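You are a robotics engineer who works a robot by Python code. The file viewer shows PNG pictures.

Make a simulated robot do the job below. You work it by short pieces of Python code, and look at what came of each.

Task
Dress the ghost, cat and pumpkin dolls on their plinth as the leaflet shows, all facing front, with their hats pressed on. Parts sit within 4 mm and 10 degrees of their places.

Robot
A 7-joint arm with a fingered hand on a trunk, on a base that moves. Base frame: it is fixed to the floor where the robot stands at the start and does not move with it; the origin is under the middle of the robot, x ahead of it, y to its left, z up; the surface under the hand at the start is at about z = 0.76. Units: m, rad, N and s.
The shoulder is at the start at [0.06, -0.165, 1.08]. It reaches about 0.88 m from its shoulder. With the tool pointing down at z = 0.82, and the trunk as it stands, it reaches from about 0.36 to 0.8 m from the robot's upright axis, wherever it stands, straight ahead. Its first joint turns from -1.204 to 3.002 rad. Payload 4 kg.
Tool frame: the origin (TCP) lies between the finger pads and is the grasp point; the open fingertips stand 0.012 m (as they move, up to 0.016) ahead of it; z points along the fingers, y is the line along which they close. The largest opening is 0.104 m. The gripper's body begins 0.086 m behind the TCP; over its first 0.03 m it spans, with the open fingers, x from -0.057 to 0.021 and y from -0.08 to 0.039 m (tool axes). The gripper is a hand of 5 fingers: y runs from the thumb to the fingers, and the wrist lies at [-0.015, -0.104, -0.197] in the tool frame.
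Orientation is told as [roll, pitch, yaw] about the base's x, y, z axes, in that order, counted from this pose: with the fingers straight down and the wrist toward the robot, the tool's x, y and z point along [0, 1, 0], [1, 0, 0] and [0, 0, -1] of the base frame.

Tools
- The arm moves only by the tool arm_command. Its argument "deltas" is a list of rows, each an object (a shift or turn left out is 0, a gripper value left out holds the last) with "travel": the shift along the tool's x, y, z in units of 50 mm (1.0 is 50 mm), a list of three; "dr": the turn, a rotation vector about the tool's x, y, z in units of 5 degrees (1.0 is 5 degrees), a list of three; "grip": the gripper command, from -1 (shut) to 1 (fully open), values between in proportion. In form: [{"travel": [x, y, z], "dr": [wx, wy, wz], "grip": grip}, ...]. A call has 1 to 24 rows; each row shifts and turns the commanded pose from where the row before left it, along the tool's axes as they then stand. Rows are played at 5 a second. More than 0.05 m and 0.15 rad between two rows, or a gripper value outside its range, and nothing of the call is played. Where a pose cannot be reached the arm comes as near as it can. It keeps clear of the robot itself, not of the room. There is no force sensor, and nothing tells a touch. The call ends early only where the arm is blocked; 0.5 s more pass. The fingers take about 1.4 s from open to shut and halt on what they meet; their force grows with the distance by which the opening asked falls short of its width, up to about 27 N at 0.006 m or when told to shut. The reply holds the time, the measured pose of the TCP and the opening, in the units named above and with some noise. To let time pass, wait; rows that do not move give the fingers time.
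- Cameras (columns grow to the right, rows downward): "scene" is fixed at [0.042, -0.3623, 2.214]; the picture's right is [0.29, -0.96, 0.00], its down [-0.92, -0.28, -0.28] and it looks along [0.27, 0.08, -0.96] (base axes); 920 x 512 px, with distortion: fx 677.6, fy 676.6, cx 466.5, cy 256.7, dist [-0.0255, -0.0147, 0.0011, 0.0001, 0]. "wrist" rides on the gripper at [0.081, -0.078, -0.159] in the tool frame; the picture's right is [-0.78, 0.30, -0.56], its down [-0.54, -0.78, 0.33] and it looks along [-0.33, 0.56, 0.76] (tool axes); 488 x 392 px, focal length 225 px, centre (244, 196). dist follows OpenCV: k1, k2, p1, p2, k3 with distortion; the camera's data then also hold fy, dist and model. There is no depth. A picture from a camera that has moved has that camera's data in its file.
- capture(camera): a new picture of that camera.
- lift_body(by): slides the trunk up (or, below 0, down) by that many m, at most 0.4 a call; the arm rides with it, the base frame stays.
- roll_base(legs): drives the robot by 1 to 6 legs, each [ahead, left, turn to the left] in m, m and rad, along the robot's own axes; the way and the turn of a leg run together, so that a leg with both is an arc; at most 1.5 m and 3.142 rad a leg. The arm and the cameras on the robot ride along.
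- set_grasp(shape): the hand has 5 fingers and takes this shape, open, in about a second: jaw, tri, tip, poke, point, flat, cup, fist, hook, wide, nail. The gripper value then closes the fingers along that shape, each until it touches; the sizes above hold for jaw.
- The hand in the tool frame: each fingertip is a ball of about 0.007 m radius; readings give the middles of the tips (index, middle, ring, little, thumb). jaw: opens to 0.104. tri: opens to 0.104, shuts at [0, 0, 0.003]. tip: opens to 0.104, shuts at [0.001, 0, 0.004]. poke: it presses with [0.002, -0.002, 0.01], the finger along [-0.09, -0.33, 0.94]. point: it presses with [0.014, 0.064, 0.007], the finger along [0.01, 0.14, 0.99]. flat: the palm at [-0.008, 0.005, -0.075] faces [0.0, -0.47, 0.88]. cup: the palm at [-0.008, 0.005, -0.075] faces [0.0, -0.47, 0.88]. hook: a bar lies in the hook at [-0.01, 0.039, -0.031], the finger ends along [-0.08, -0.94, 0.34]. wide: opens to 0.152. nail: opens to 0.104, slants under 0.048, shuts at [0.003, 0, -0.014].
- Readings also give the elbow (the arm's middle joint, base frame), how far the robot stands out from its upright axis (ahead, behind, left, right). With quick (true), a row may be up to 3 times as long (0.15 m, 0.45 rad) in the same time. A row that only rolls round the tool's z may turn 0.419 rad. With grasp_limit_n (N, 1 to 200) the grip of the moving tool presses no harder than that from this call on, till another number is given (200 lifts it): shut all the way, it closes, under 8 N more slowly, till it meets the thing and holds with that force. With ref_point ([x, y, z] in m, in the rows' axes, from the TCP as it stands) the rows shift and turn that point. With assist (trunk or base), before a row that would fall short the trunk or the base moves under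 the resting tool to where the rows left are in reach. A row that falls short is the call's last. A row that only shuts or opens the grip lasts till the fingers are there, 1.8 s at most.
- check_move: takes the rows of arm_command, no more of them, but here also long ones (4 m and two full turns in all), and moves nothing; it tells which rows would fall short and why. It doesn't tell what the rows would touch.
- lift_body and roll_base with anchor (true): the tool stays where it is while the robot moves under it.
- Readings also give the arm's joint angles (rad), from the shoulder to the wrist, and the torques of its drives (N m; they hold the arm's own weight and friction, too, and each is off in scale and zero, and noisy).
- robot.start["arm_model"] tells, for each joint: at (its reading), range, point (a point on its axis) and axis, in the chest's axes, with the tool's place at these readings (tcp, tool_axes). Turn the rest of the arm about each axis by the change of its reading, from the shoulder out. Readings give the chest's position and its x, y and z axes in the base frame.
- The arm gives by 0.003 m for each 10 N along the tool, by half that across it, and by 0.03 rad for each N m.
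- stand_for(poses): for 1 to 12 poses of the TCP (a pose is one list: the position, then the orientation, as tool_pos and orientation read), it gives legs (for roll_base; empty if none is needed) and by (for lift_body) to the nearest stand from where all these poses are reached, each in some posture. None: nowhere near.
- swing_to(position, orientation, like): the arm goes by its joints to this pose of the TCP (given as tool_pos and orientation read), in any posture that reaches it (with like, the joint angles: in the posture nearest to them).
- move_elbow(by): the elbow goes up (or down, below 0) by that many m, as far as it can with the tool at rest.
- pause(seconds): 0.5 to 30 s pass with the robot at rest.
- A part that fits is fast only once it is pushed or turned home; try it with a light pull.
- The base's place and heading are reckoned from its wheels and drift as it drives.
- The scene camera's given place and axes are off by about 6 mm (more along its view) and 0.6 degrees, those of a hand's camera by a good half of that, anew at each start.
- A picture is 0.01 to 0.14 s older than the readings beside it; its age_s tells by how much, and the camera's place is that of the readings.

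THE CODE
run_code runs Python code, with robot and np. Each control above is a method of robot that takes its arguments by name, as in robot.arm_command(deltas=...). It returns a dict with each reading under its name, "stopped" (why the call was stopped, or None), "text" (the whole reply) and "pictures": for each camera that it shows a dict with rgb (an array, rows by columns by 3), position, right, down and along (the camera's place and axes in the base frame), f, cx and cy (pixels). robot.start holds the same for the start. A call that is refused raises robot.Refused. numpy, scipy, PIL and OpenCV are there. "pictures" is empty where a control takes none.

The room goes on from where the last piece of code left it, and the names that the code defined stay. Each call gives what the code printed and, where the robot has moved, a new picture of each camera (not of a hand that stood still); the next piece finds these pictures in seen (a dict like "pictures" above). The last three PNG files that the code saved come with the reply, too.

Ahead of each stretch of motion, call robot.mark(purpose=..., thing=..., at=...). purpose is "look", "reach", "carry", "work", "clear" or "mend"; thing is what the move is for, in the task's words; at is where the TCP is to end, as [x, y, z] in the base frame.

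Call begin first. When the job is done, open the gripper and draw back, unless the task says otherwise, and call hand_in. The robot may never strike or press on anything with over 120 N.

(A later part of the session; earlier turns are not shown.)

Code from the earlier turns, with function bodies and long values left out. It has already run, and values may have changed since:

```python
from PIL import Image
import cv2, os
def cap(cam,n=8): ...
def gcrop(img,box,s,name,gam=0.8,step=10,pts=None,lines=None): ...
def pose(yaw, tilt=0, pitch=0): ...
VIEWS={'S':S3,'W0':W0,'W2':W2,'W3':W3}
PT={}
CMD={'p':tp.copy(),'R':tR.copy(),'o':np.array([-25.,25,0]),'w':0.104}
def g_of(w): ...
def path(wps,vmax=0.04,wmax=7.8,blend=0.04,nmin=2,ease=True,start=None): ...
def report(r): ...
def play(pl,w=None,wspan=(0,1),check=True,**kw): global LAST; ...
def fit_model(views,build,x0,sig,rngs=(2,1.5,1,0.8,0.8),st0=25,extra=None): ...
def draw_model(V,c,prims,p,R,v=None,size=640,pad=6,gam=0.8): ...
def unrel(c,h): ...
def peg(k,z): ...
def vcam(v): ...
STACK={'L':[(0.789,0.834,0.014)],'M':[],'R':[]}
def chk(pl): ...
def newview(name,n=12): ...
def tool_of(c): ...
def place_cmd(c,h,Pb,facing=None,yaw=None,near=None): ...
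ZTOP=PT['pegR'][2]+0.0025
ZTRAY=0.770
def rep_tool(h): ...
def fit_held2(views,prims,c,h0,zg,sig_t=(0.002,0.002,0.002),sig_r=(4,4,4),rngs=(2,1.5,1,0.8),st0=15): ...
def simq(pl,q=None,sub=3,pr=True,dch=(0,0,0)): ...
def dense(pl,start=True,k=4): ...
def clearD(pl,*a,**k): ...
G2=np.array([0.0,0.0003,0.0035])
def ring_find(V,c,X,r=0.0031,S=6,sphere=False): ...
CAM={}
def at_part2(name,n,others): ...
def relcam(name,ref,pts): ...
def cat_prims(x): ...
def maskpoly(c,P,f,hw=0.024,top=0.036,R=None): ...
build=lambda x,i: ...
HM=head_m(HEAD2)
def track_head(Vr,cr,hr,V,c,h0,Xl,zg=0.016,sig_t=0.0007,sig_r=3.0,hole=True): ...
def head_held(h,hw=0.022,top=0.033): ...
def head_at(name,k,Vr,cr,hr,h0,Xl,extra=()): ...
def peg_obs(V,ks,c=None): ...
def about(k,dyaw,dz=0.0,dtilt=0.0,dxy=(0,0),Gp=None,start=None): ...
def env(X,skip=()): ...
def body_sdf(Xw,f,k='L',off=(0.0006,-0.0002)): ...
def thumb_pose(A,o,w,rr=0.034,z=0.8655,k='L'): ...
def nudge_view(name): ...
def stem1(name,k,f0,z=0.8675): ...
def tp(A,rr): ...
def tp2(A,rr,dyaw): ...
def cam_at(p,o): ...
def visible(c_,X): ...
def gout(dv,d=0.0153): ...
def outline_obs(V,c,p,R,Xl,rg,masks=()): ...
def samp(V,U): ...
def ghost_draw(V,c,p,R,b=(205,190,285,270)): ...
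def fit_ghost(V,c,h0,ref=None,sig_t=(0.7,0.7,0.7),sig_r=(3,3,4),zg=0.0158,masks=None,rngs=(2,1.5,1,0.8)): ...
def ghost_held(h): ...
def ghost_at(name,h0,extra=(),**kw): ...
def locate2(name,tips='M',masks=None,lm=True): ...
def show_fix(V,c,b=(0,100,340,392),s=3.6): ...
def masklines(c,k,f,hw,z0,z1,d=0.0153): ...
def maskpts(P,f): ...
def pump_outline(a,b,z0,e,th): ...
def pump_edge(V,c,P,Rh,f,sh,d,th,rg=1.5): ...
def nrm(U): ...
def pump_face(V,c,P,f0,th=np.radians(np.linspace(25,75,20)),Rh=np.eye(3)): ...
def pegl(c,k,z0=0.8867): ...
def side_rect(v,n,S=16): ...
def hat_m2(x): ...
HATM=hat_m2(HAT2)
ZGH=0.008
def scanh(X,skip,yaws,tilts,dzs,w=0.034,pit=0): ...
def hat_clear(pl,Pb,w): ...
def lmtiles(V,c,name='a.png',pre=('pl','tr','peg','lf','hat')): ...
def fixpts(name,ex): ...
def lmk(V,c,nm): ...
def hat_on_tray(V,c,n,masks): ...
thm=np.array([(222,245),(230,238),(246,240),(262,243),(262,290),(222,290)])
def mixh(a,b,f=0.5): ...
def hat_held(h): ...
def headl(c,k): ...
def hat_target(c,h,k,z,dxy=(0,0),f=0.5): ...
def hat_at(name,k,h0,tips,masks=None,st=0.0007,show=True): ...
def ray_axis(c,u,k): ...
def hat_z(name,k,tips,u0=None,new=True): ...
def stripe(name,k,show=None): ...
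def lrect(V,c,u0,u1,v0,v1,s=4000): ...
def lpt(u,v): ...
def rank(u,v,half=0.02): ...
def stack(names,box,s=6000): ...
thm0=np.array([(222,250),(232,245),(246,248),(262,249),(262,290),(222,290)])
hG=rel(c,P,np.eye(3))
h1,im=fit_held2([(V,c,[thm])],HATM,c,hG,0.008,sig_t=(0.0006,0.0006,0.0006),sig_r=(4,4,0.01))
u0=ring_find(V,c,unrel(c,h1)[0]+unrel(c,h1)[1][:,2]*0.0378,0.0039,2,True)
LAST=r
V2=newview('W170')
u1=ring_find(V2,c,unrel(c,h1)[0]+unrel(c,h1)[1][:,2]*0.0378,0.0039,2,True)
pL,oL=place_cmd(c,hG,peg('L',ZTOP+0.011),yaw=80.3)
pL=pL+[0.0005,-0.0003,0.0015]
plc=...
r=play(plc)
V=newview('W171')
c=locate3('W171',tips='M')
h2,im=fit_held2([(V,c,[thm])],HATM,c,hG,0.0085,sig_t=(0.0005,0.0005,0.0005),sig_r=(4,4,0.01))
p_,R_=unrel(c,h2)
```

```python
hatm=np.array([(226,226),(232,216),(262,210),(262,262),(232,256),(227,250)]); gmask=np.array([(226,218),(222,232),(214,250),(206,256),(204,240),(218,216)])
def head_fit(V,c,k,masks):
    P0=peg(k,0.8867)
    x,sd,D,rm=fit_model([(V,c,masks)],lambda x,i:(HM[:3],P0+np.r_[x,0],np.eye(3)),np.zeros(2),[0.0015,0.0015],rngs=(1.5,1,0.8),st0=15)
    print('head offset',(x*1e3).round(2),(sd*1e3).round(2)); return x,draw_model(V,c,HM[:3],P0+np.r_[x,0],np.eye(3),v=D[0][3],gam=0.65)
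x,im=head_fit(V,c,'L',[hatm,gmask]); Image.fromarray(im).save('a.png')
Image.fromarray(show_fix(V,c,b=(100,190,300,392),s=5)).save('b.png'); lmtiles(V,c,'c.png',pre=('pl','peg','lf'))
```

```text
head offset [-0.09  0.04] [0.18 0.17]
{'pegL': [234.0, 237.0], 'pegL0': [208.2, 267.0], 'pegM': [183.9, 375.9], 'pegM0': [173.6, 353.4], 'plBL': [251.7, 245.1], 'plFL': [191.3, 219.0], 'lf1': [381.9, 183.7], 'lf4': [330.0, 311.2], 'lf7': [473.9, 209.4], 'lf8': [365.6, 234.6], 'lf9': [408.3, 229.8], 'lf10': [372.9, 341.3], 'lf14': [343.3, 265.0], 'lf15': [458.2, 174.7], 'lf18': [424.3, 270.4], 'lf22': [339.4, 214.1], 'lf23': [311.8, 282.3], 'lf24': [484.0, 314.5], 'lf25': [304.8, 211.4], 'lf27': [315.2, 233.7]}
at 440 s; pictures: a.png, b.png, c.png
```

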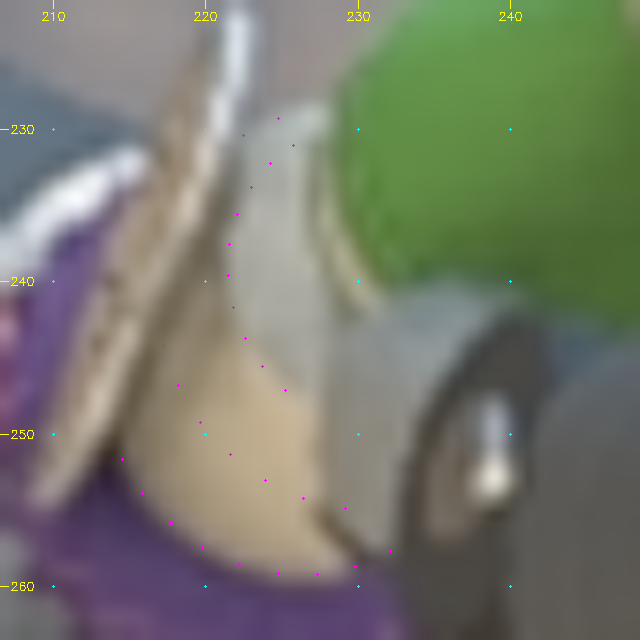

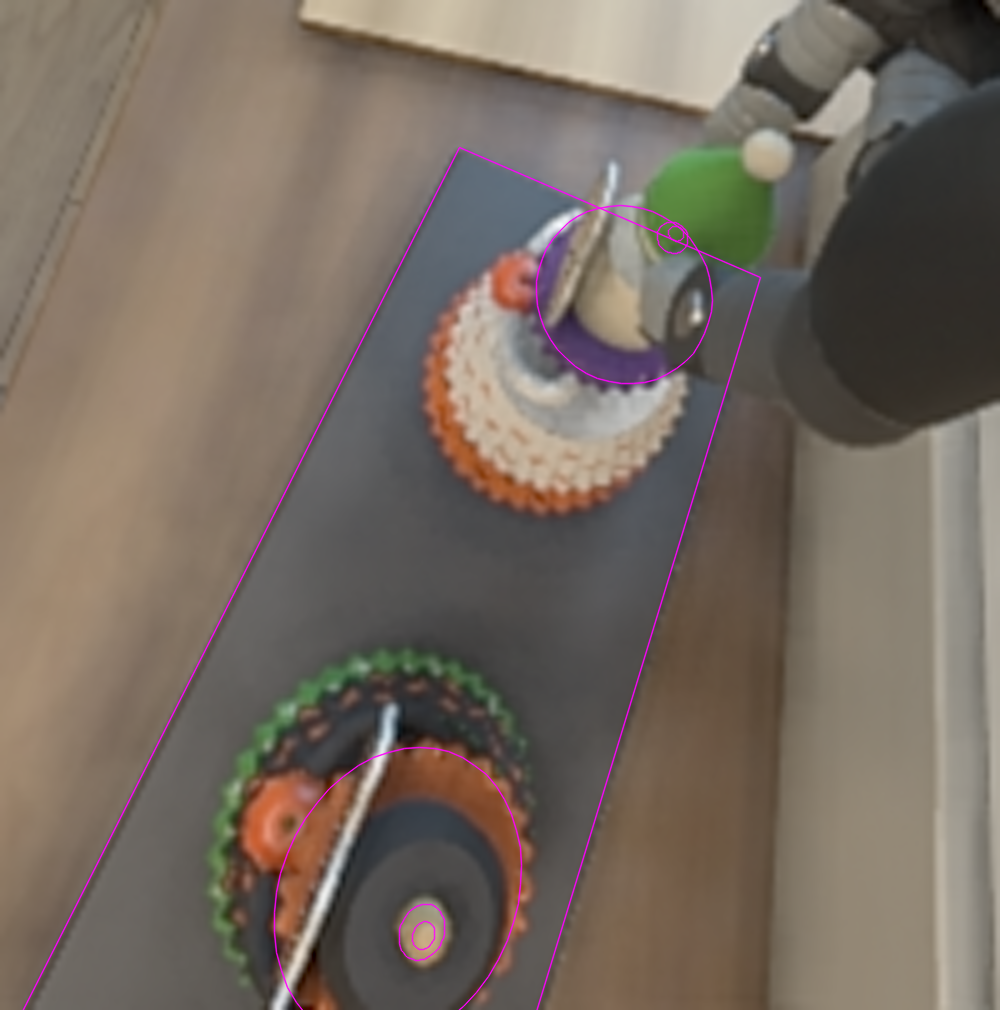

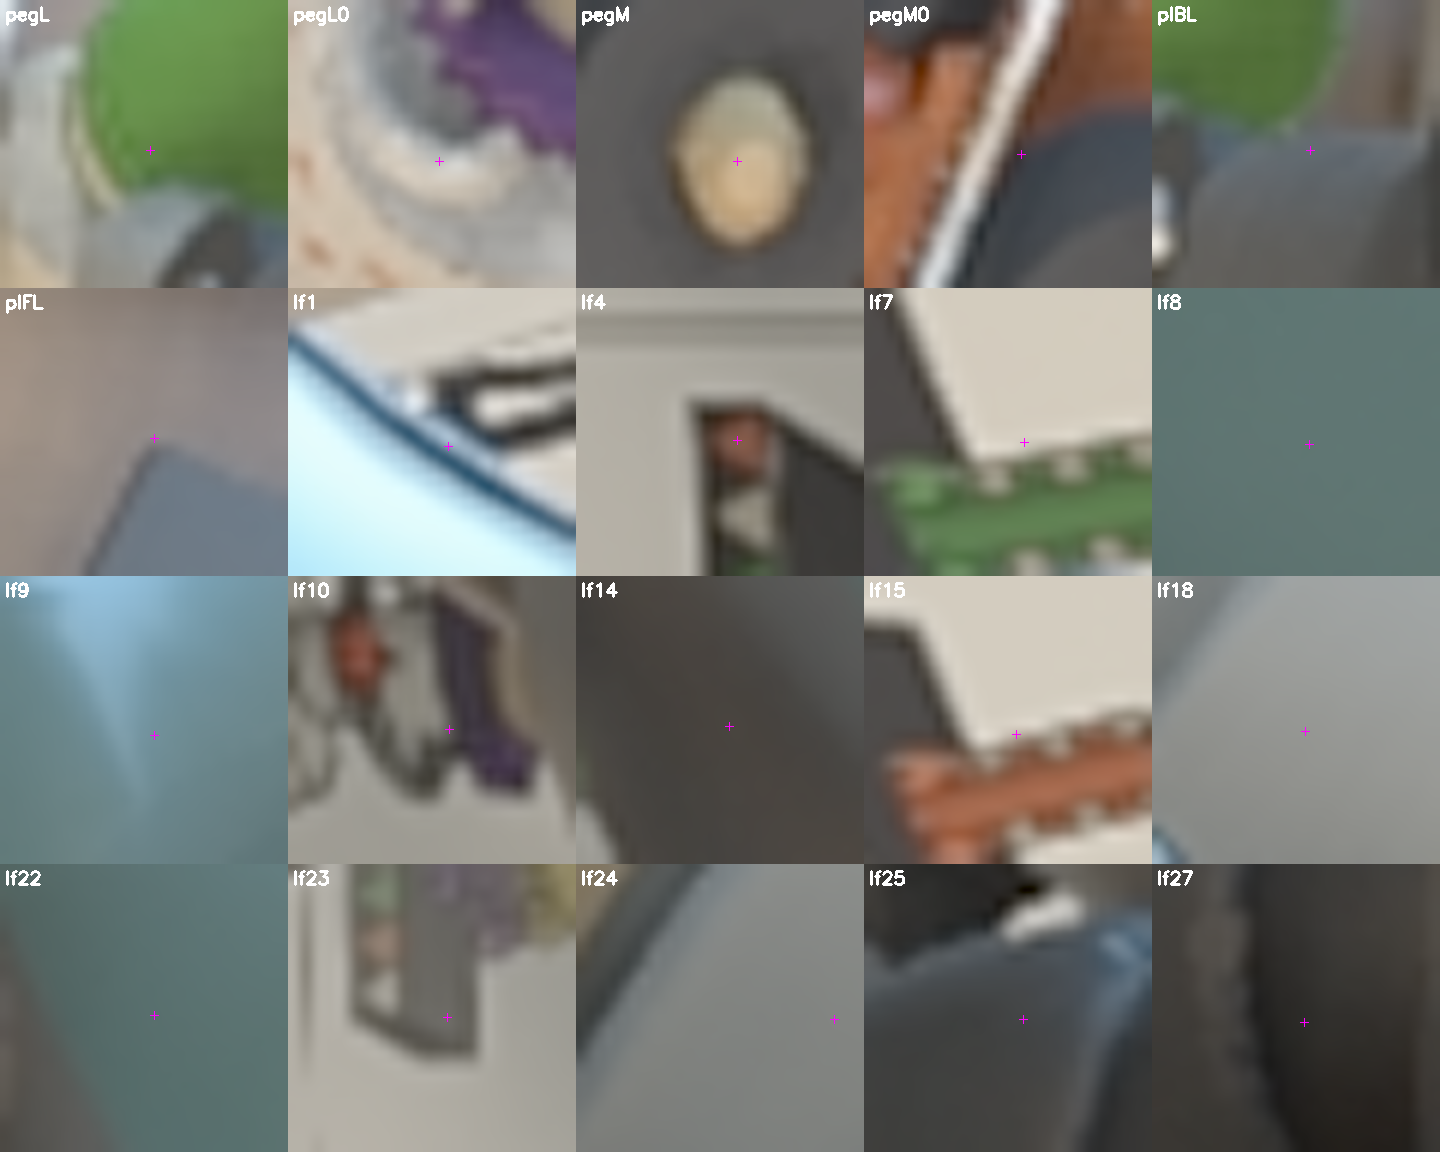

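```python
pa,oa=hat_target(c,h2,'L',ZTOP,dxy=(0.0002,-0.0003),f=0.5); print((pa-CMD['p'])*1e3,oa-CMD['o']); hG2=h2
r=play([(pa+[0,0,z_],oa) for z_ in (0.0055,0.003,0.0015)])
```

```text
[-1.3871  1.6084 -8.9995] [-0.1177 -0.322   0.4253]
t 441.3 stopped None pos [ 0.474  -0.0851  0.942 ] err mm [ 1.1  2.  -2.1] rot err mrad [-7.  6. -8.] w 0.0178 
  q [1.552, 0.346, -1.881, 1.644, 1.976, -0.682, -0.262] elbow [0.427, -0.482, 1.2314] tq [21.94, -0.05, 8.05, 0.83, 0.5, 0.88, 0.01] tips [0.0014, 0.0148, 0.0039] [-0.0001, -0.0181, 0.0033] trunk [-0.737, 0.173]
at 441 s; pictures: scene, wrist
```

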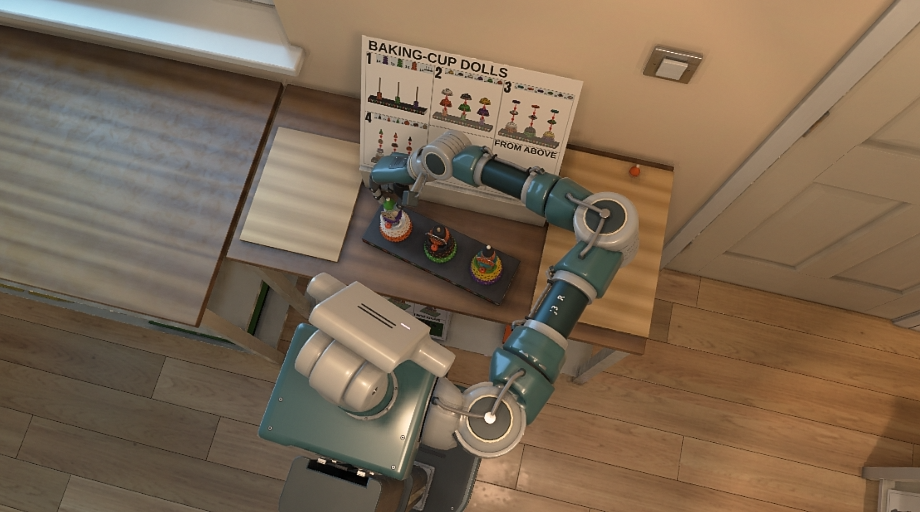

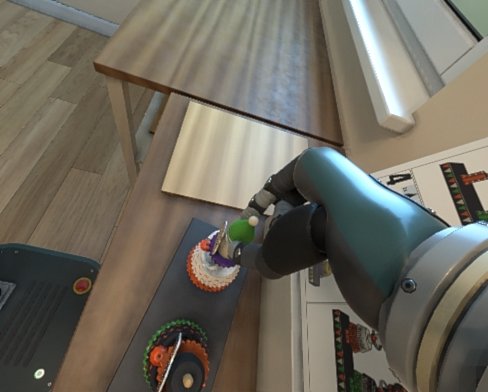

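```python
V,c,h3=hat_at('W172','L',hG2,'M',st=0.0004); x,im=head_fit(V,c,'L',[hatm,gmask]); Image.fromarray(im).save('a.png')
```

```text
edge pts 56 pts 3 [[-0.9, 0.1], [0.0, -0.2], [0.0, 0.0]] corr [-0.6 -0.7 -2.7  0.9 -4.4 -2.1] tool-cmd [ 0.6 -0.5 -4.4]
held shift mm [-0.04 -0.12  0.14] rot deg [-0.07 -0.04  0.  ] sd [0.13 0.22 0.39] [0.34 0.26 0.01] res 0.19
  axis [0.0041 0.0015 1.    ] facing 0.0 bottom [ 0.4722 -0.0884  0.9274]
axis point nearest the pinch [ 0.1 -1.3  0.1] at height 9.0 axis in tool [ 0.2722 -0.0192 -0.9621] side axis in tool [0.1737 0.9843 0.0295]
entry minus peg top [-0.36 -0.17  0.76] above head 11.35 pompom px [253.   220.42]
head offset [0.05 0.25] [0.11 0.16]
at 441 s; pictures: b.png, a.png
```

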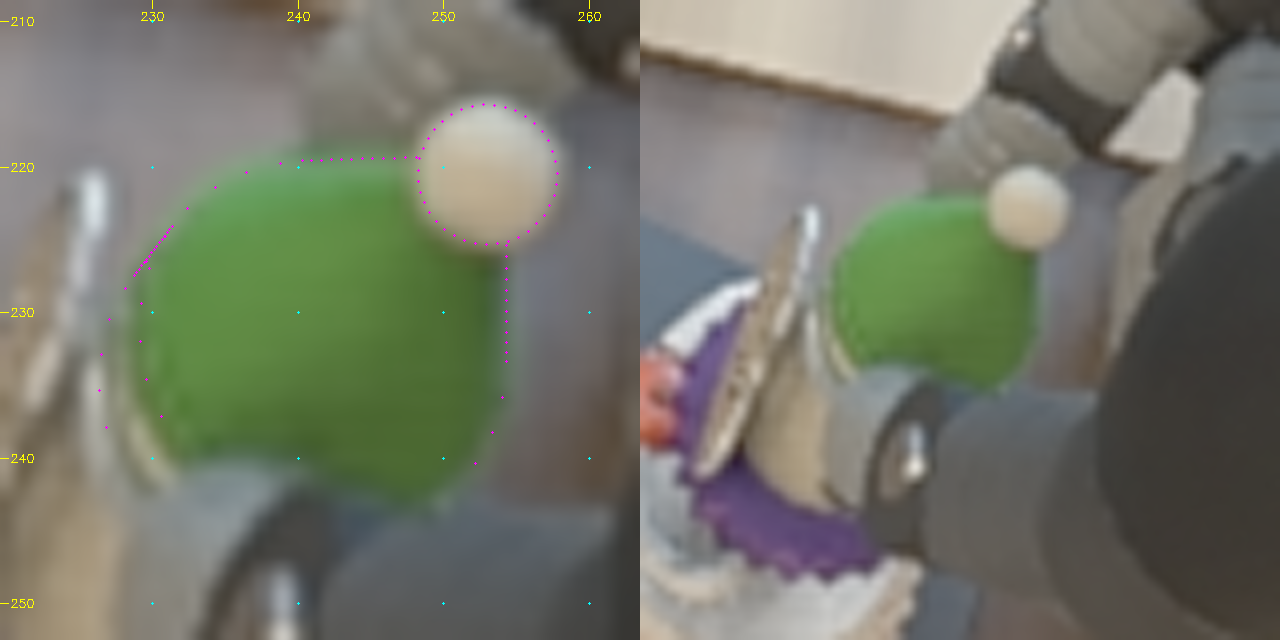

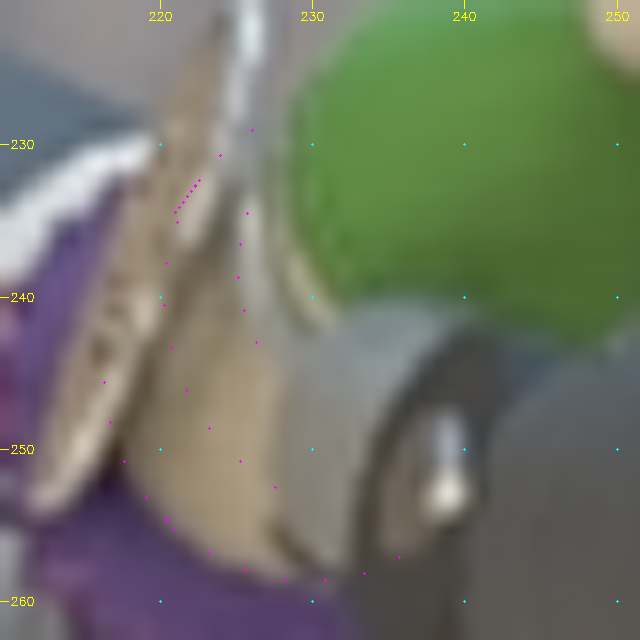

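```python
p0=CMD['p'].copy()
r=play([(p0+[0.0003,0.0001,-z],CMD['o'].copy()) for z in (0.002,0.004,0.006)])
```

```text
t 442.3 stopped None pos [ 0.4741 -0.0854  0.9343] err mm [ 0.9  1.6 -3.8] rot err mrad [-8.  8. -7.] w 0.0178 
  q [1.539, 0.342, -1.885, 1.639, 1.967, -0.677, -0.265] elbow [0.4229, -0.4842, 1.2274] tq [22.23, -0.15, 7.76, 1.53, 0.46, 1.0, 0.09] tips [0.0002, 0.0155, 0.0042] [-0.0001, -0.0181, 0.0033] trunk [-0.737, 0.173]
at 442 s; pictures: scene, wrist
```

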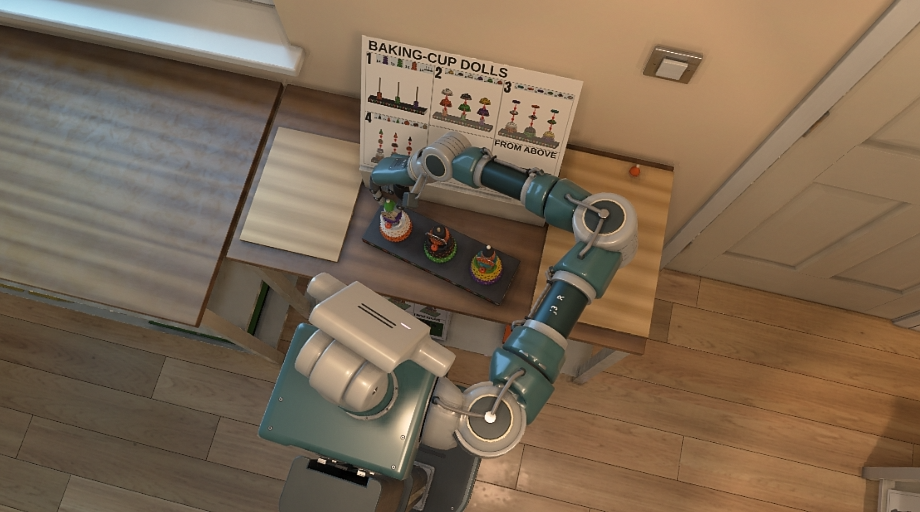

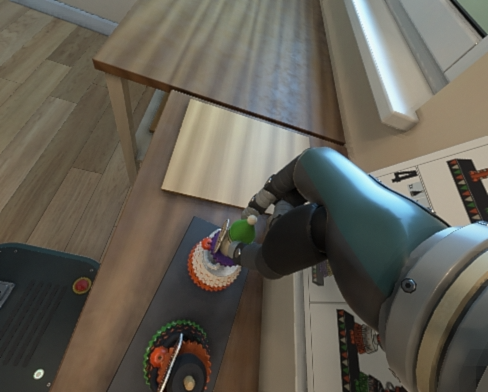

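```python
V,c,h4=hat_at('W173','L',h3,'M',st=0.0004); print(ray_axis(c,ring_find(V,c,unrel(c,h4)[0]+unrel(c,h4)[1][:,2]*0.0378,0.0039,2.5,True),'L'))
```

```text
edge pts 52 pts 1 [[0.0, -0.0]] corr [ 0.6 -0.3 -1.9 -1.8 -0.7 -2.9] tool-cmd [ 0.8  0.2 -5. ]
held shift mm [ 0.43  0.13 -0.  ] rot deg [-1.06 -3.08 -0.  ] sd [0.12 0.22 0.36] [0.38 0.26 0.01] res 0.25
  axis [-0.0451  0.0225  0.9987] facing -0.1 bottom [ 0.4735 -0.0877  0.9207]
axis point nearest the pinch [-0.2 -1.1 -0. ] at height 9.0 axis in tool [ 0.3257 -0.0105 -0.9454] side axis in tool [0.1679 0.9847 0.0469]
entry minus peg top [ 0.86  0.56 -5.87] above head 4.72 pompom px [251.67 219.26]
(np.float64(0.9599419531941731), np.float64(0.0015046821803499219))
at 442 s; pictures: b.png
```

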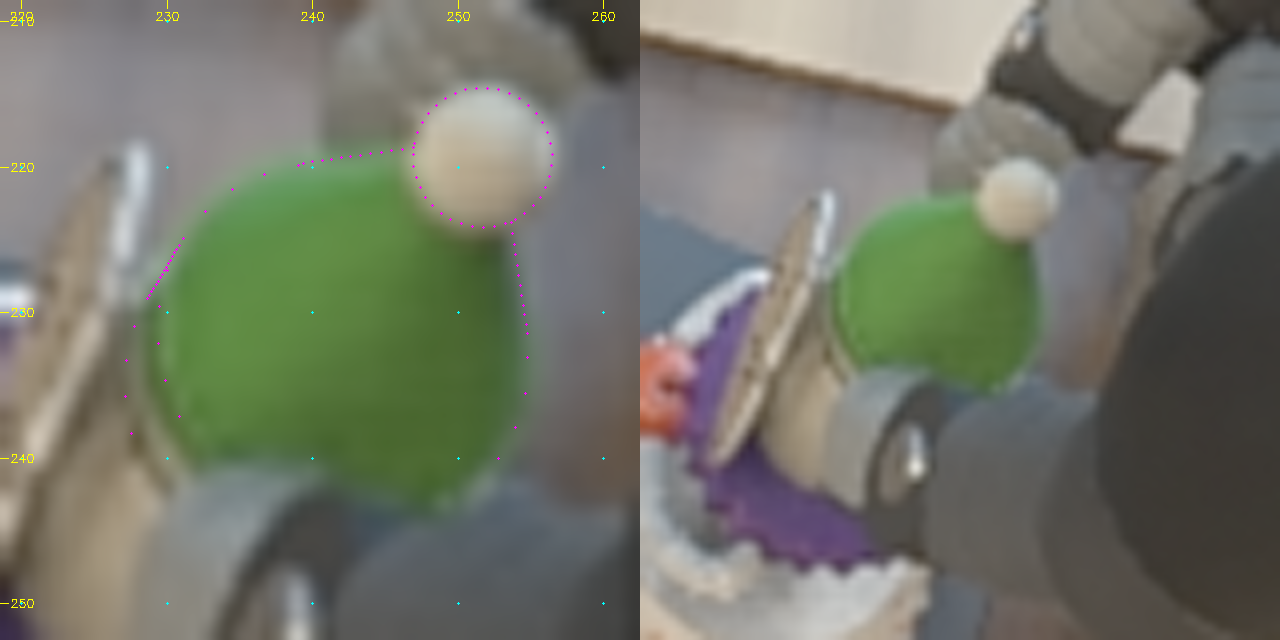

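```python
p0=CMD['p'].copy(); pNeu=p0+[0.0003,0,-0.003]
robot.mark(purpose='work',thing='green hat',at=[float(x) for x in p0+[0,0,-0.01]])
r=play([(p0+np.array(d_)*1e-3,CMD['o'].copy()) for d_ in ((0.3,-0.1,-2),(0.3,-0.3,-4.5),(0,-0.5,-7.5),(-0.2,-0.7,-10))],grasp_limit_n=15)
```

```text
t 443.4 stopped None pos [ 0.4757 -0.0839  0.93  ] err mm [2.7 3.8 1.9] rot err mrad [ -3.   4. -11.] w 0.0185 
  q [1.524, 0.34, -1.883, 1.627, 1.962, -0.672, -0.274] elbow [0.4239, -0.4803, 1.2186] tq [15.83, -1.54, 4.28, 1.06, 0.06, 0.17, -0.18] tips [0.0026, 0.0148, 0.0039] [-0.0001, -0.0181, 0.0033] trunk [-0.737, 0.173]
at 443 s; pictures: scene, wrist
```

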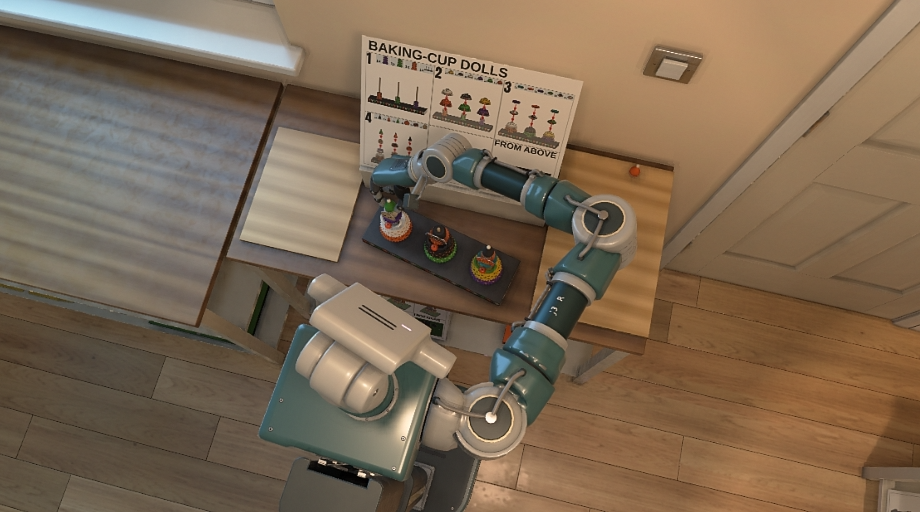

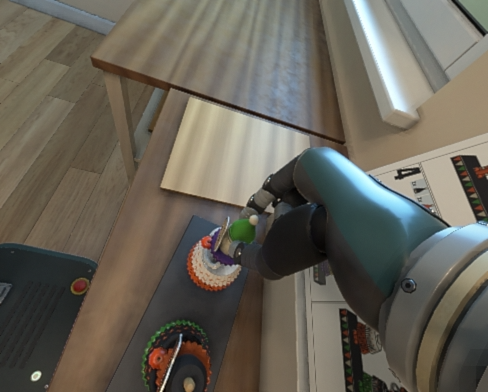

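```python
V,c=hat_z('W174','L','M'); print(LAST['fingertips'])
x,im=head_fit(V,c,'L',[hatm,gmask])
Image.fromarray(np.hstack([im,gcrop(V['rgbf'],(205,195,285,275),8,None,gam=0.6,step=0)])).save('b.png')
```

```text
edge pts 54 pts 1 [[0.0, 0.0]] corr [ 0.1 -0.9 -1.8 -2.1  0.7 -2.8] tool-cmd [ 1.9  0.6 -0. ]
W174 pompom px [253.22 219.39] bottom above head 2.8 miss -0.38 tool [474.9 -87.1 928.1]
[[0.0026, 0.0148, 0.0039], [-0.0085, -0.0017, -0.0578], [-0.0249, -0.0057, -0.0652], [-0.0374, -0.0054, -0.0704], [-0.0001, -0.0181, 0.0033]]
head offset [1.06 0.31] [0.15 0.22]
at 443 s; pictures: b.png
```

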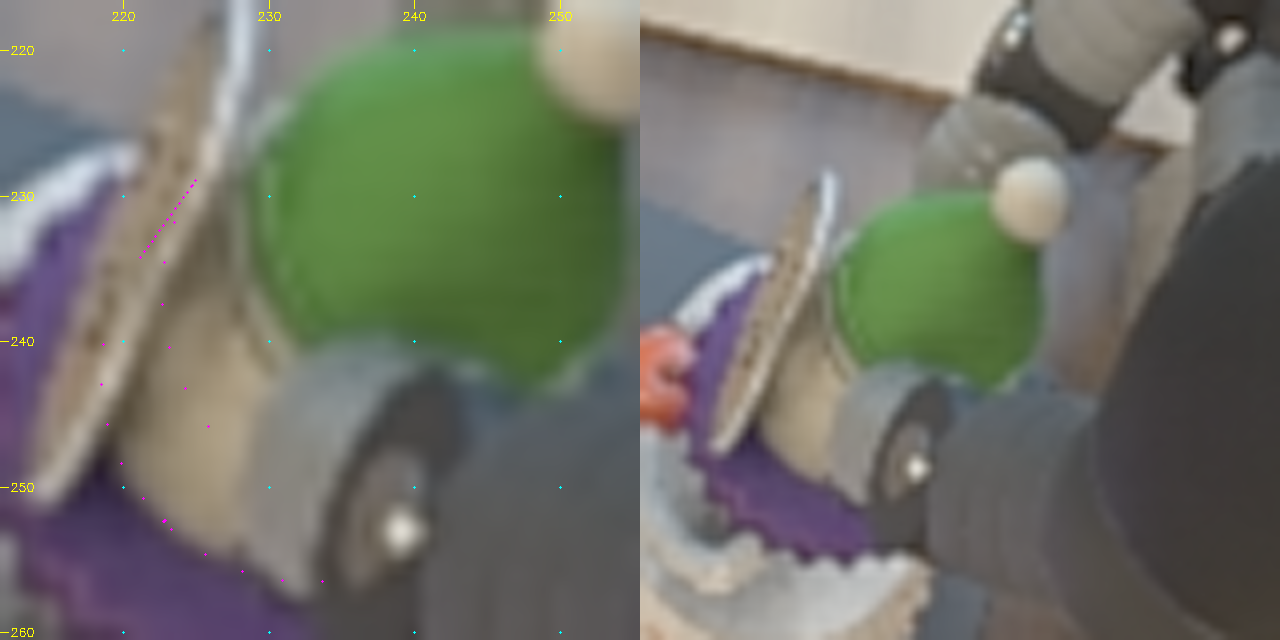

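```python
p0=CMD['p'].copy()
robot.mark(purpose='work',thing='green hat',at=[float(x) for x in p0+[0,0,0.012]])
r=play([(p0+[0.0003,0.0003,z],CMD['o'].copy()) for z in (0.003,0.006)],grasp_limit_n=8)
V1=newview('W175')
p1=CMD['p'].copy()
r=play([(p1+[0,0,z],CMD['o'].copy()) for z in (0.0005,0.002,0.004,0.006)],grasp_limit_n=3)
```

```text
t 444.3 stopped None pos [ 0.4752 -0.0857  0.931 ] err mm [ 1.9  1.7 -3.1] rot err mrad [-7.  6. -7.] w 0.0168 
  q [1.527, 0.344, -1.881, 1.634, 1.962, -0.677, -0.272] elbow [0.4237, -0.4826, 1.2206] tq [20.75, -0.39, 7.18, 1.15, 0.3, 0.93, -0.03] tips [-0.0007, 0.0162, 0.0033] [-0.0001, -0.0181, 0.0033] trunk [-0.737, 0.173]
t 445.6 stopped None pos [ 0.4735 -0.085   0.9361] err mm [ 0.2  2.4 -4. ] rot err mrad [-7.  6. -7.] w 0.0176 
  q [1.536, 0.344, -1.878, 1.641, 1.96, -0.681, -0.262] elbow [0.4211, -0.4826, 1.2247] tq [20.87, -0.55, 8.16, 0.54, 0.53, 0.98, -0.03] tips [-0.0005, 0.0149, 0.0045] [0.0012, -0.0172, 0.0032] trunk [-0.737, 0.173]
at 446 s; pictures: scene, wrist
```

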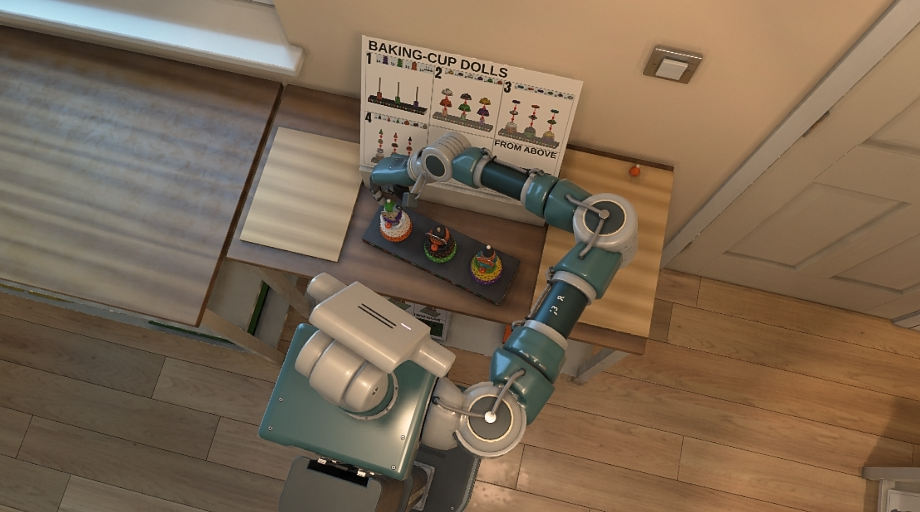

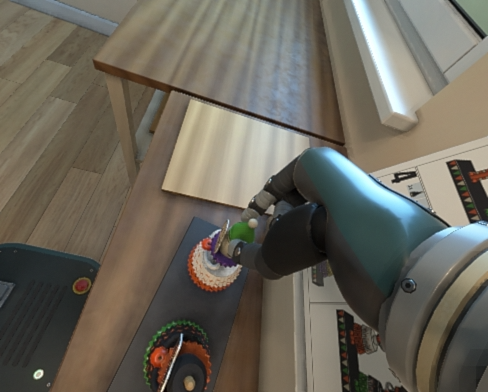

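```python
hat_z('W175','L','M',new=False); V,c=hat_z('W176','L','M')
Image.fromarray(np.hstack([gcrop(VIEWS[n]['rgbf'],(210,200,275,265),8,None,gam=0.6,step=10) for n in ('W174','W175','W176')])).save('b.png')
```

```text
edge pts 53 pts 1 [[0.0, 0.0]] corr [ 1.3 -1.  -0.5 -1.2 -1.4 -2.2] tool-cmd [  0.8  -0.2 -10.9]
W175 pompom px [253.67 219.79] bottom above head 2.7 miss -0.44 tool [474.2 -87.5 929.1]
edge pts 50 pts 1 [[0.0, -0.0]] corr [ 0.9 -0.  -1.5 -0.4 -0.9 -1.5] tool-cmd [-0.1  0.1 -6.2]
W176 pompom px [252.49 222.69] bottom above head 2.38 miss -0.39 tool [473.3 -87.2 933.9]
at 446 s; pictures: b.png
```

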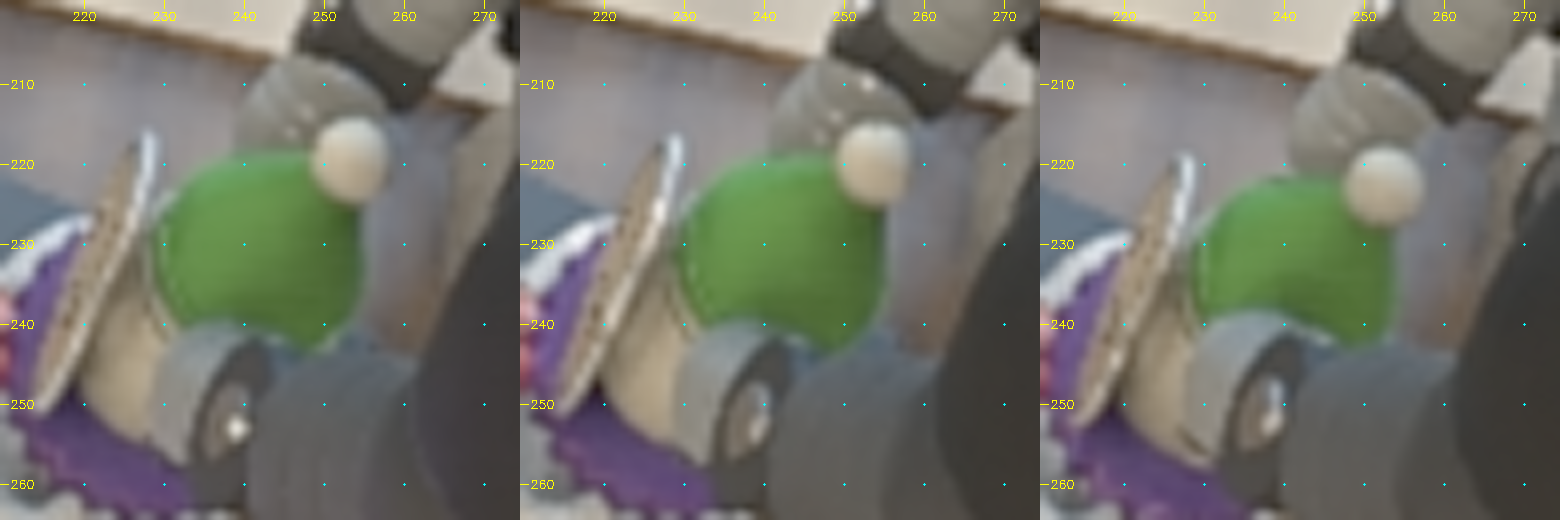

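```python
STACK['L']+=[(0.916,0.928,0.0118),(0.928,0.940,0.0105),(0.940,0.9602,0.0065)]
scanh(np.r_[PT['hat_o'][:2],ZTRAY+ZGH],('hat_o','table'),(-50,-40,-30,-20),(15,),(0,0.02,0.04,0.06))
oO=np.array([-36.,15,0]); XO=np.r_[PT['hat_o'][:2],ZTRAY]; pO=XO+[0,0,ZGH]-pose(*oO)@G2-np.array([-0.004,-0.001,0.0]); hovO=pO+[0,0,0.02]
p0=CMD['p'].copy(); o0=CMD['o'].copy()
pl=path([(p0+[0.004,0,0.058],o0),((0.475,-0.30,0.995),(72,10,0)),((0.53,-0.47,0.95),(30,6,0)),(pO+[-0.045,0.002,0.088],(-26,13,0)),(pO+[0,0,0.05],oO),(hovO,oO)],vmax=0.04,blend=0.04)
q=simq(pl,pr=False)
for (p,o),qq in zip(pl,q): print(p.round(3),o.round(1),qq.round(2))
clearD(pl,0.034,skip=('hat_o',),thr=0.035); chk(pl); print(hat_clear(dense(pl)[-25:],XO,0.034))
```

```text
t 15 y  -50  mg 0.46 q7 1.21 [(13, 'wall', 'index')]
  t 15 y  -40  mg 0.44 q7 0.85 [(7, 'wall', 'index')]
  t 15 y  -30  mg 0.39 q7 0.57 [(3, 'wall', 'index')]
  t 15 y  -20  mg 0.28 q7 0.36 [(-1, 'wall', 'index')]
[ 0.475 -0.087  0.959] [80.2 15.9  0.8] [ 1.57  0.37 -1.85  1.67  1.98 -0.71 -0.27]
[ 0.477 -0.101  0.993] [79.7 15.5  0.8] [ 1.63  0.42 -1.83  1.72  2.01 -0.75 -0.25]
[ 0.477 -0.139  0.997] [78.2 14.5  0.6] [ 1.65  0.53 -1.84  1.8   1.99 -0.75 -0.25]
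[ 0.476 -0.178  0.997] [76.7 13.4  0.5] [ 1.66  0.65 -1.85  1.87  1.98 -0.74 -0.28]
[ 0.476 -0.217  0.996] [75.2 12.3  0.3] [ 1.67  0.76 -1.87  1.92  1.97 -0.75 -0.32]
[ 0.475 -0.256  0.996] [73.7 11.2  0.2] [ 1.67  0.88 -1.87  1.96  1.97 -0.77 -0.37]
[ 0.477 -0.294  0.993] [70.8 10.2  0. ] [ 1.68  0.99 -1.88  1.98  1.96 -0.78 -0.41]
[ 0.485 -0.331  0.987] [64.2  9.3  0. ] [ 1.68  1.09 -1.91  1.99  1.91 -0.75 -0.38]
[ 0.495 -0.362  0.979] [56.7  8.5  0. ] [ 1.69  1.16 -1.93  1.99  1.84 -0.71 -0.3 ]
[ 0.505 -0.392  0.971] [49.2  7.8  0. ] [ 1.69  1.22 -1.96  1.99  1.76 -0.68 -0.21]
[ 0.515 -0.423  0.962] [41.6  7.1  0. ] [ 1.69  1.27 -1.98  1.97  1.68 -0.64 -0.11]
[ 0.526 -0.452  0.954] [34.1  6.6  0. ] [ 1.68  1.31 -1.99  1.94  1.59 -0.61  0.01]
[ 0.544 -0.474  0.945] [26.5  6.6  0. ] [ 1.67  1.3  -2.01  1.89  1.51 -0.58  0.15]
[ 0.568 -0.489  0.934] [19.   7.4  0. ] [ 1.64  1.26 -2.01  1.82  1.43 -0.55  0.31]
[ 0.593 -0.502  0.923] [11.5  8.3  0. ] [ 1.61  1.21 -2.01  1.74  1.36 -0.53  0.49]
[ 0.619 -0.515  0.913] [4.  9.3 0. ] [ 1.58  1.16 -2.    1.65  1.28 -0.51  0.66]
[ 0.644 -0.528  0.902] [-3.5 10.2  0. ] [ 1.54  1.1  -1.98  1.55  1.21 -0.51  0.83]
[ 0.67  -0.541  0.891] [-11.   11.1   0. ] [ 1.5   1.04 -1.96  1.45  1.15 -0.52  0.98]
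[ 0.696 -0.554  0.88 ] [-18.5  12.1   0. ] [ 1.46  0.97 -1.94  1.33  1.11 -0.53  1.12]
[ 0.723 -0.564  0.865] [-26.   13.1   0. ] [ 1.41  0.88 -1.92  1.18  1.09 -0.54  1.23]
[ 0.753 -0.568  0.842] [-33.   14.4   0. ] [ 1.35  0.76 -1.9   0.99  1.1  -0.53  1.32]
[ 0.766 -0.569  0.815] [-36.  15.   0.] [ 1.28  0.67 -1.89  0.83  1.13 -0.49  1.32]
[ 0.766 -0.569  0.801] [-36.  15.   0.] [ 1.25  0.64 -1.88  0.78  1.15 -0.46  1.31]
clearance mm: [(1, 'wall', 'index', 88), (4, 'dollL', 'curl', 0), (9, 'maskL', 'ttip', 0), (14, 'pegL', 'ttip', 0), (20, 'table', 'ttip', 92), (33, 'dollR', 'ttip', 27)]
23 rows: every row is in reach
[(8.3, 'ttip'), (11.1, 'curl'), (13.6, 'itip'), (16.3, 'thumb')]
at 446 s; pictures: scene, wrist
```

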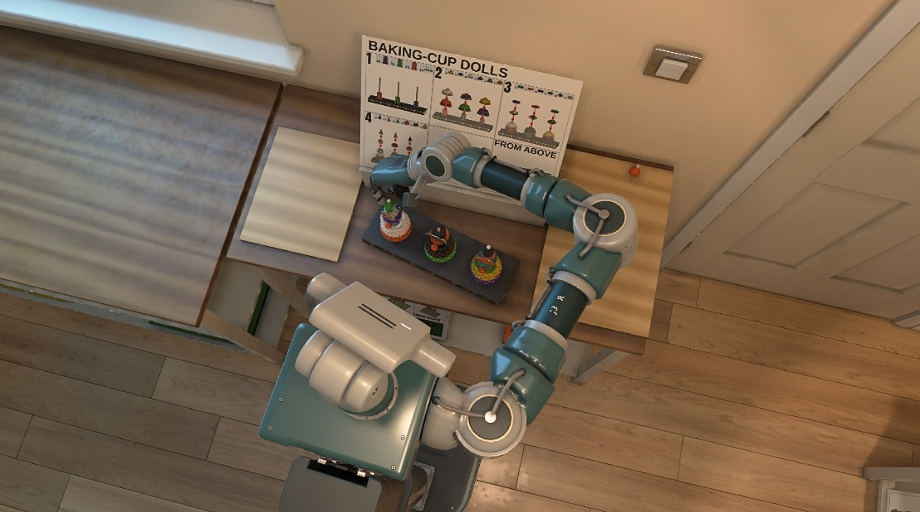

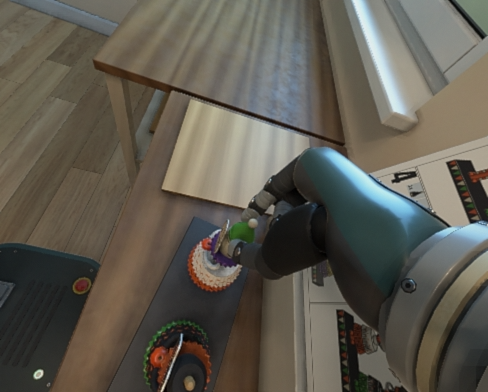

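```python
oO=np.array([-42.,15,0]); pO=XO+[0,0,ZGH]-pose(*oO)@G2-np.array([-0.004,-0.001,0.0]); hovO=pO+[0,0,0.02]
robot.mark(purpose='clear',thing='green hat',at=[float(x) for x in p0+[0.003,0,0.055]])
r=robot.arm_command(deltas=[{'grip':g_of(0.034)}],grasp_limit_n=6); LAST=r; CMD['w']=0.034; report(r)
pl=path([(p0+[0.003,0,0.062],o0),((0.475,-0.30,0.997),(72,10,0)),((0.53,-0.47,0.95),(28,6,0)),(pO+[-0.045,0.002,0.088],(-31,13,0)),(pO+[0,0,0.05],oO),(hovO,oO)],vmax=0.04,blend=0.03)
clearD(pl,0.034,skip=('hat_o',),thr=0.035); print(len(pl),hat_clear(dense(pl)[:16],peg('L',0.9184+0.005),0.034))
robot.mark(purpose='reach',thing='orange hat',at=[float(x) for x in pO])
r=play(pl)
```

```text
t 447.1 stopped None pos [ 0.4734 -0.0851  0.9364] err mm [ 0.1  2.3 -3.7] rot err mrad [-8.  6. -7.] w 0.0329 
  q [1.559, 0.34, -1.899, 1.644, 1.988, -0.668, -0.269] elbow [0.4223, -0.4789, 1.229] tq [21.28, -0.14, 7.97, 0.25, 0.43, 0.9, 0.0] tips [0.0004, 0.0242, 0.0041] [-0.0001, -0.0243, 0.004] trunk [-0.737, 0.173]
clearance mm: [(4, 'dollL', 'curl', 0), (4, 'wall', 'index', 92), (9, 'maskL', 'ttip', 0), (14, 'pegL', 'ttip', 0), (20, 'table', 'ttip', 96), (34, 'dollR', 'ttip', 28)]
24 [(4.3, 'ttip'), (5.9, 'curl'), (6.8, 'itip'), (15.3, 'thumb')]
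t 453.2 stopped None pos [ 0.7637 -0.5695  0.7982] err mm [-2.4 -0.7 -3.2] rot err mrad [-6.  5. -6.] w 0.0329 
  q [1.258, 0.637, -1.892, 0.82, 0.995, -0.553, 1.545] elbow [0.3651, -0.571, 1.1505] tq [24.45, 2.08, 4.54, -1.62, -0.5, 0.39, 0.06] tips [0.0004, 0.0242, 0.0041] [-0.0001, -0.0243, 0.004] trunk [-0.737, 0.173]
at 453 s; pictures: scene, wrist
```

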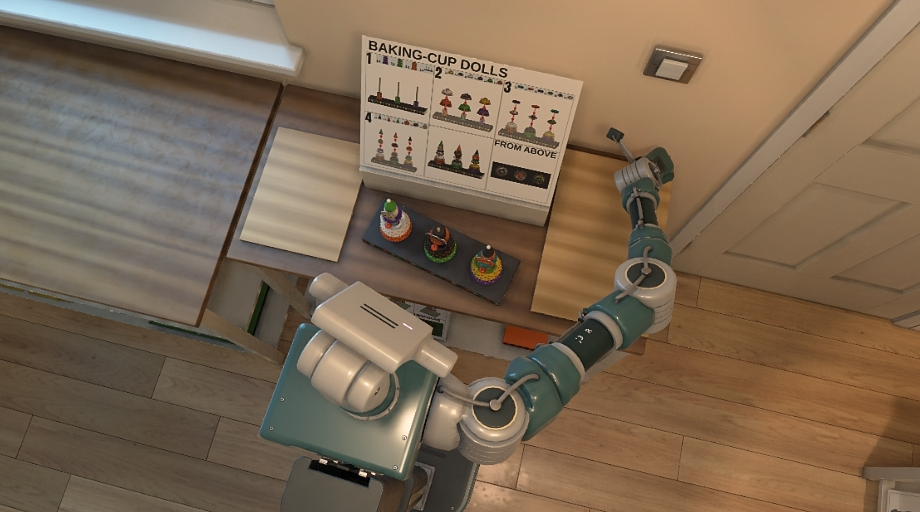

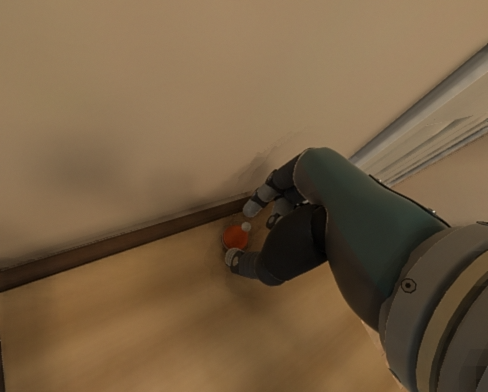

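```python
V=newview('W177'); Image.fromarray(cv2.resize(V['rgb'],None,fx=2,fy=2,interpolation=cv2.INTER_CUBIC)).save('a.png')
c0=vcam('W177'); CAM['W177']=c0; print('vcam tool-cmd',(tool_of(c0)[0]-CMD['p'])*1e3)
P,d,im=hat_on_tray(V,c0,'hat_o',[thm0]); Image.fromarray(im).save('b.png')
S=cap('scene',12); VIEWS['S177']=S; gcrop(S['rgbf'],(370,190,520,295),8,'c.png',gam=0.7,step=0)
```

```text
vcam tool-cmd [-4.6968 -2.9233 -3.228 ]
shift [-1.35  0.98  2.91] sd [0.27 0.55 1.13] along/across/z [ -2.43   1.75 -13.86]
at 453 s; pictures: a.png, b.png, c.png
```

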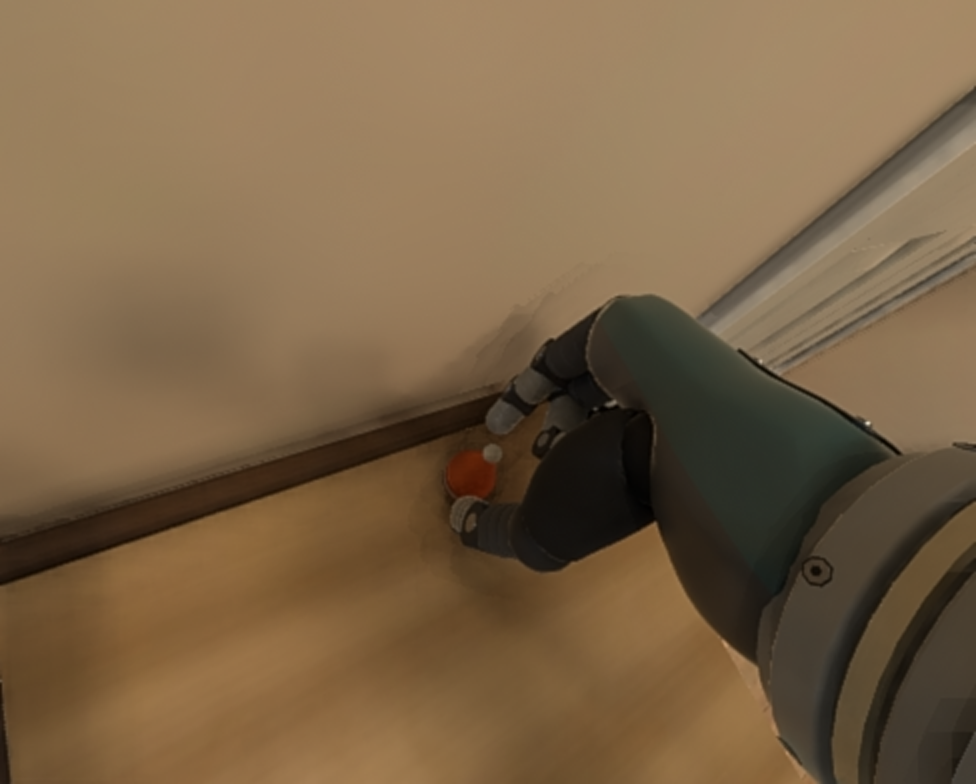

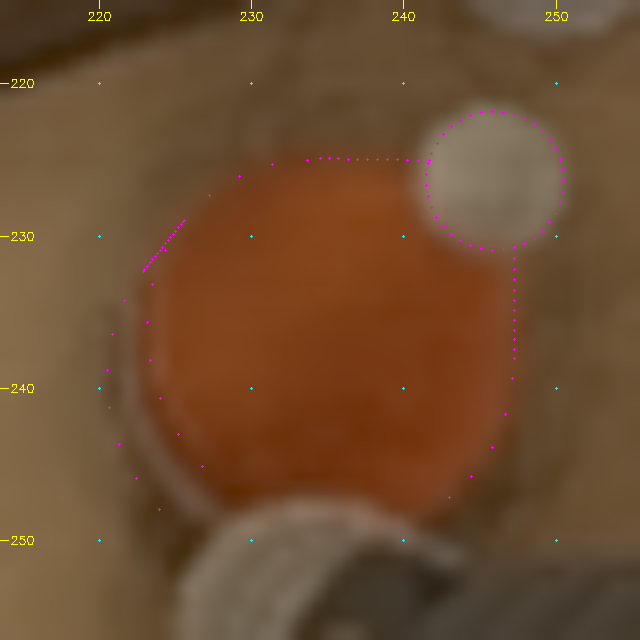

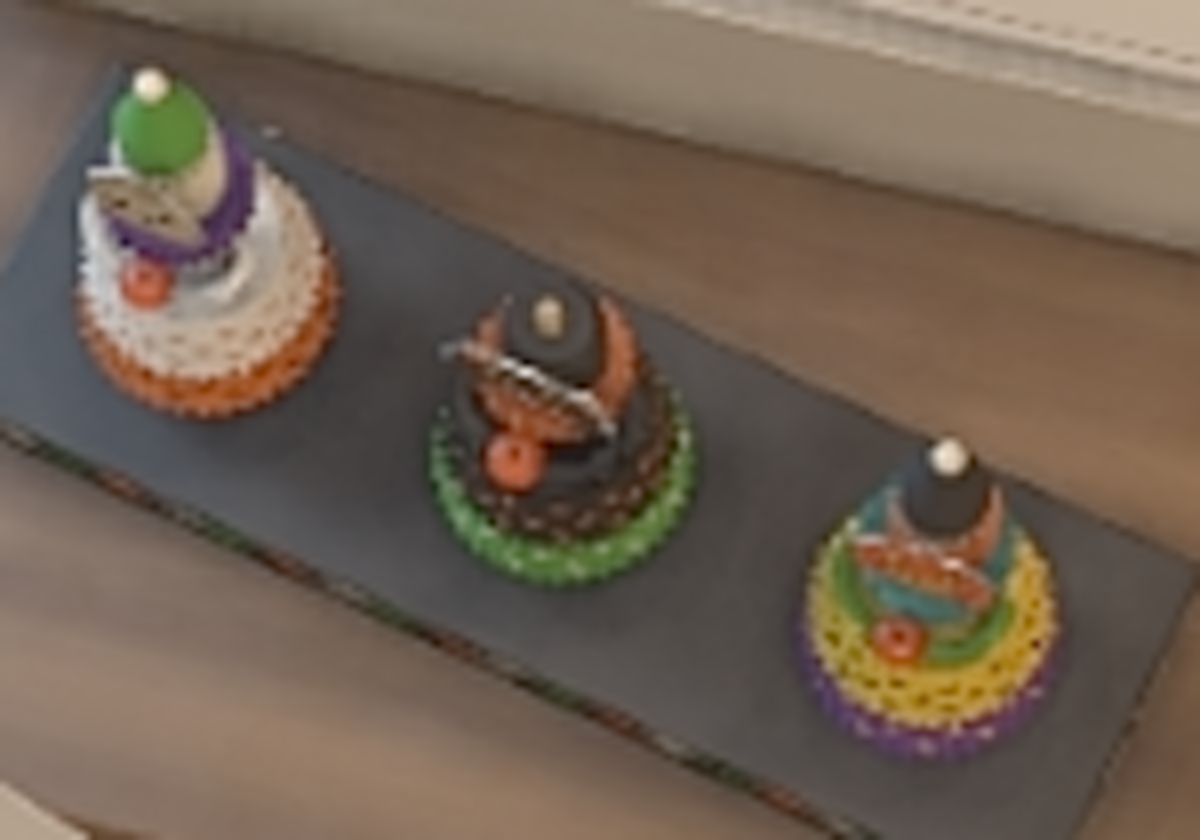

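```python
p0=CMD['p'].copy(); dd=np.array([-0.0002,0.0017,-0.0156])
r=play([(p0+dd*[g,g,f],CMD['o'].copy()) for f,g in ((0.35,0.8),(0.72,1),(0.93,1),(1.0,1))])
```

```text
t 454.3 stopped None pos [ 0.763  -0.568   0.7829] err mm [-2.9 -0.9 -2.9] rot err mrad [-6.  5. -4.] w 0.0329 
  q [1.225, 0.609, -1.883, 0.768, 0.997, -0.529, 1.538] elbow [0.3681, -0.5658, 1.1388] tq [23.87, 1.56, 4.61, -2.34, -0.47, 0.64, 0.05] tips [0.0004, 0.0242, 0.0041] [-0.0001, -0.0243, 0.004] trunk [-0.737, 0.173]
at 454 s; pictures: scene, wrist
```

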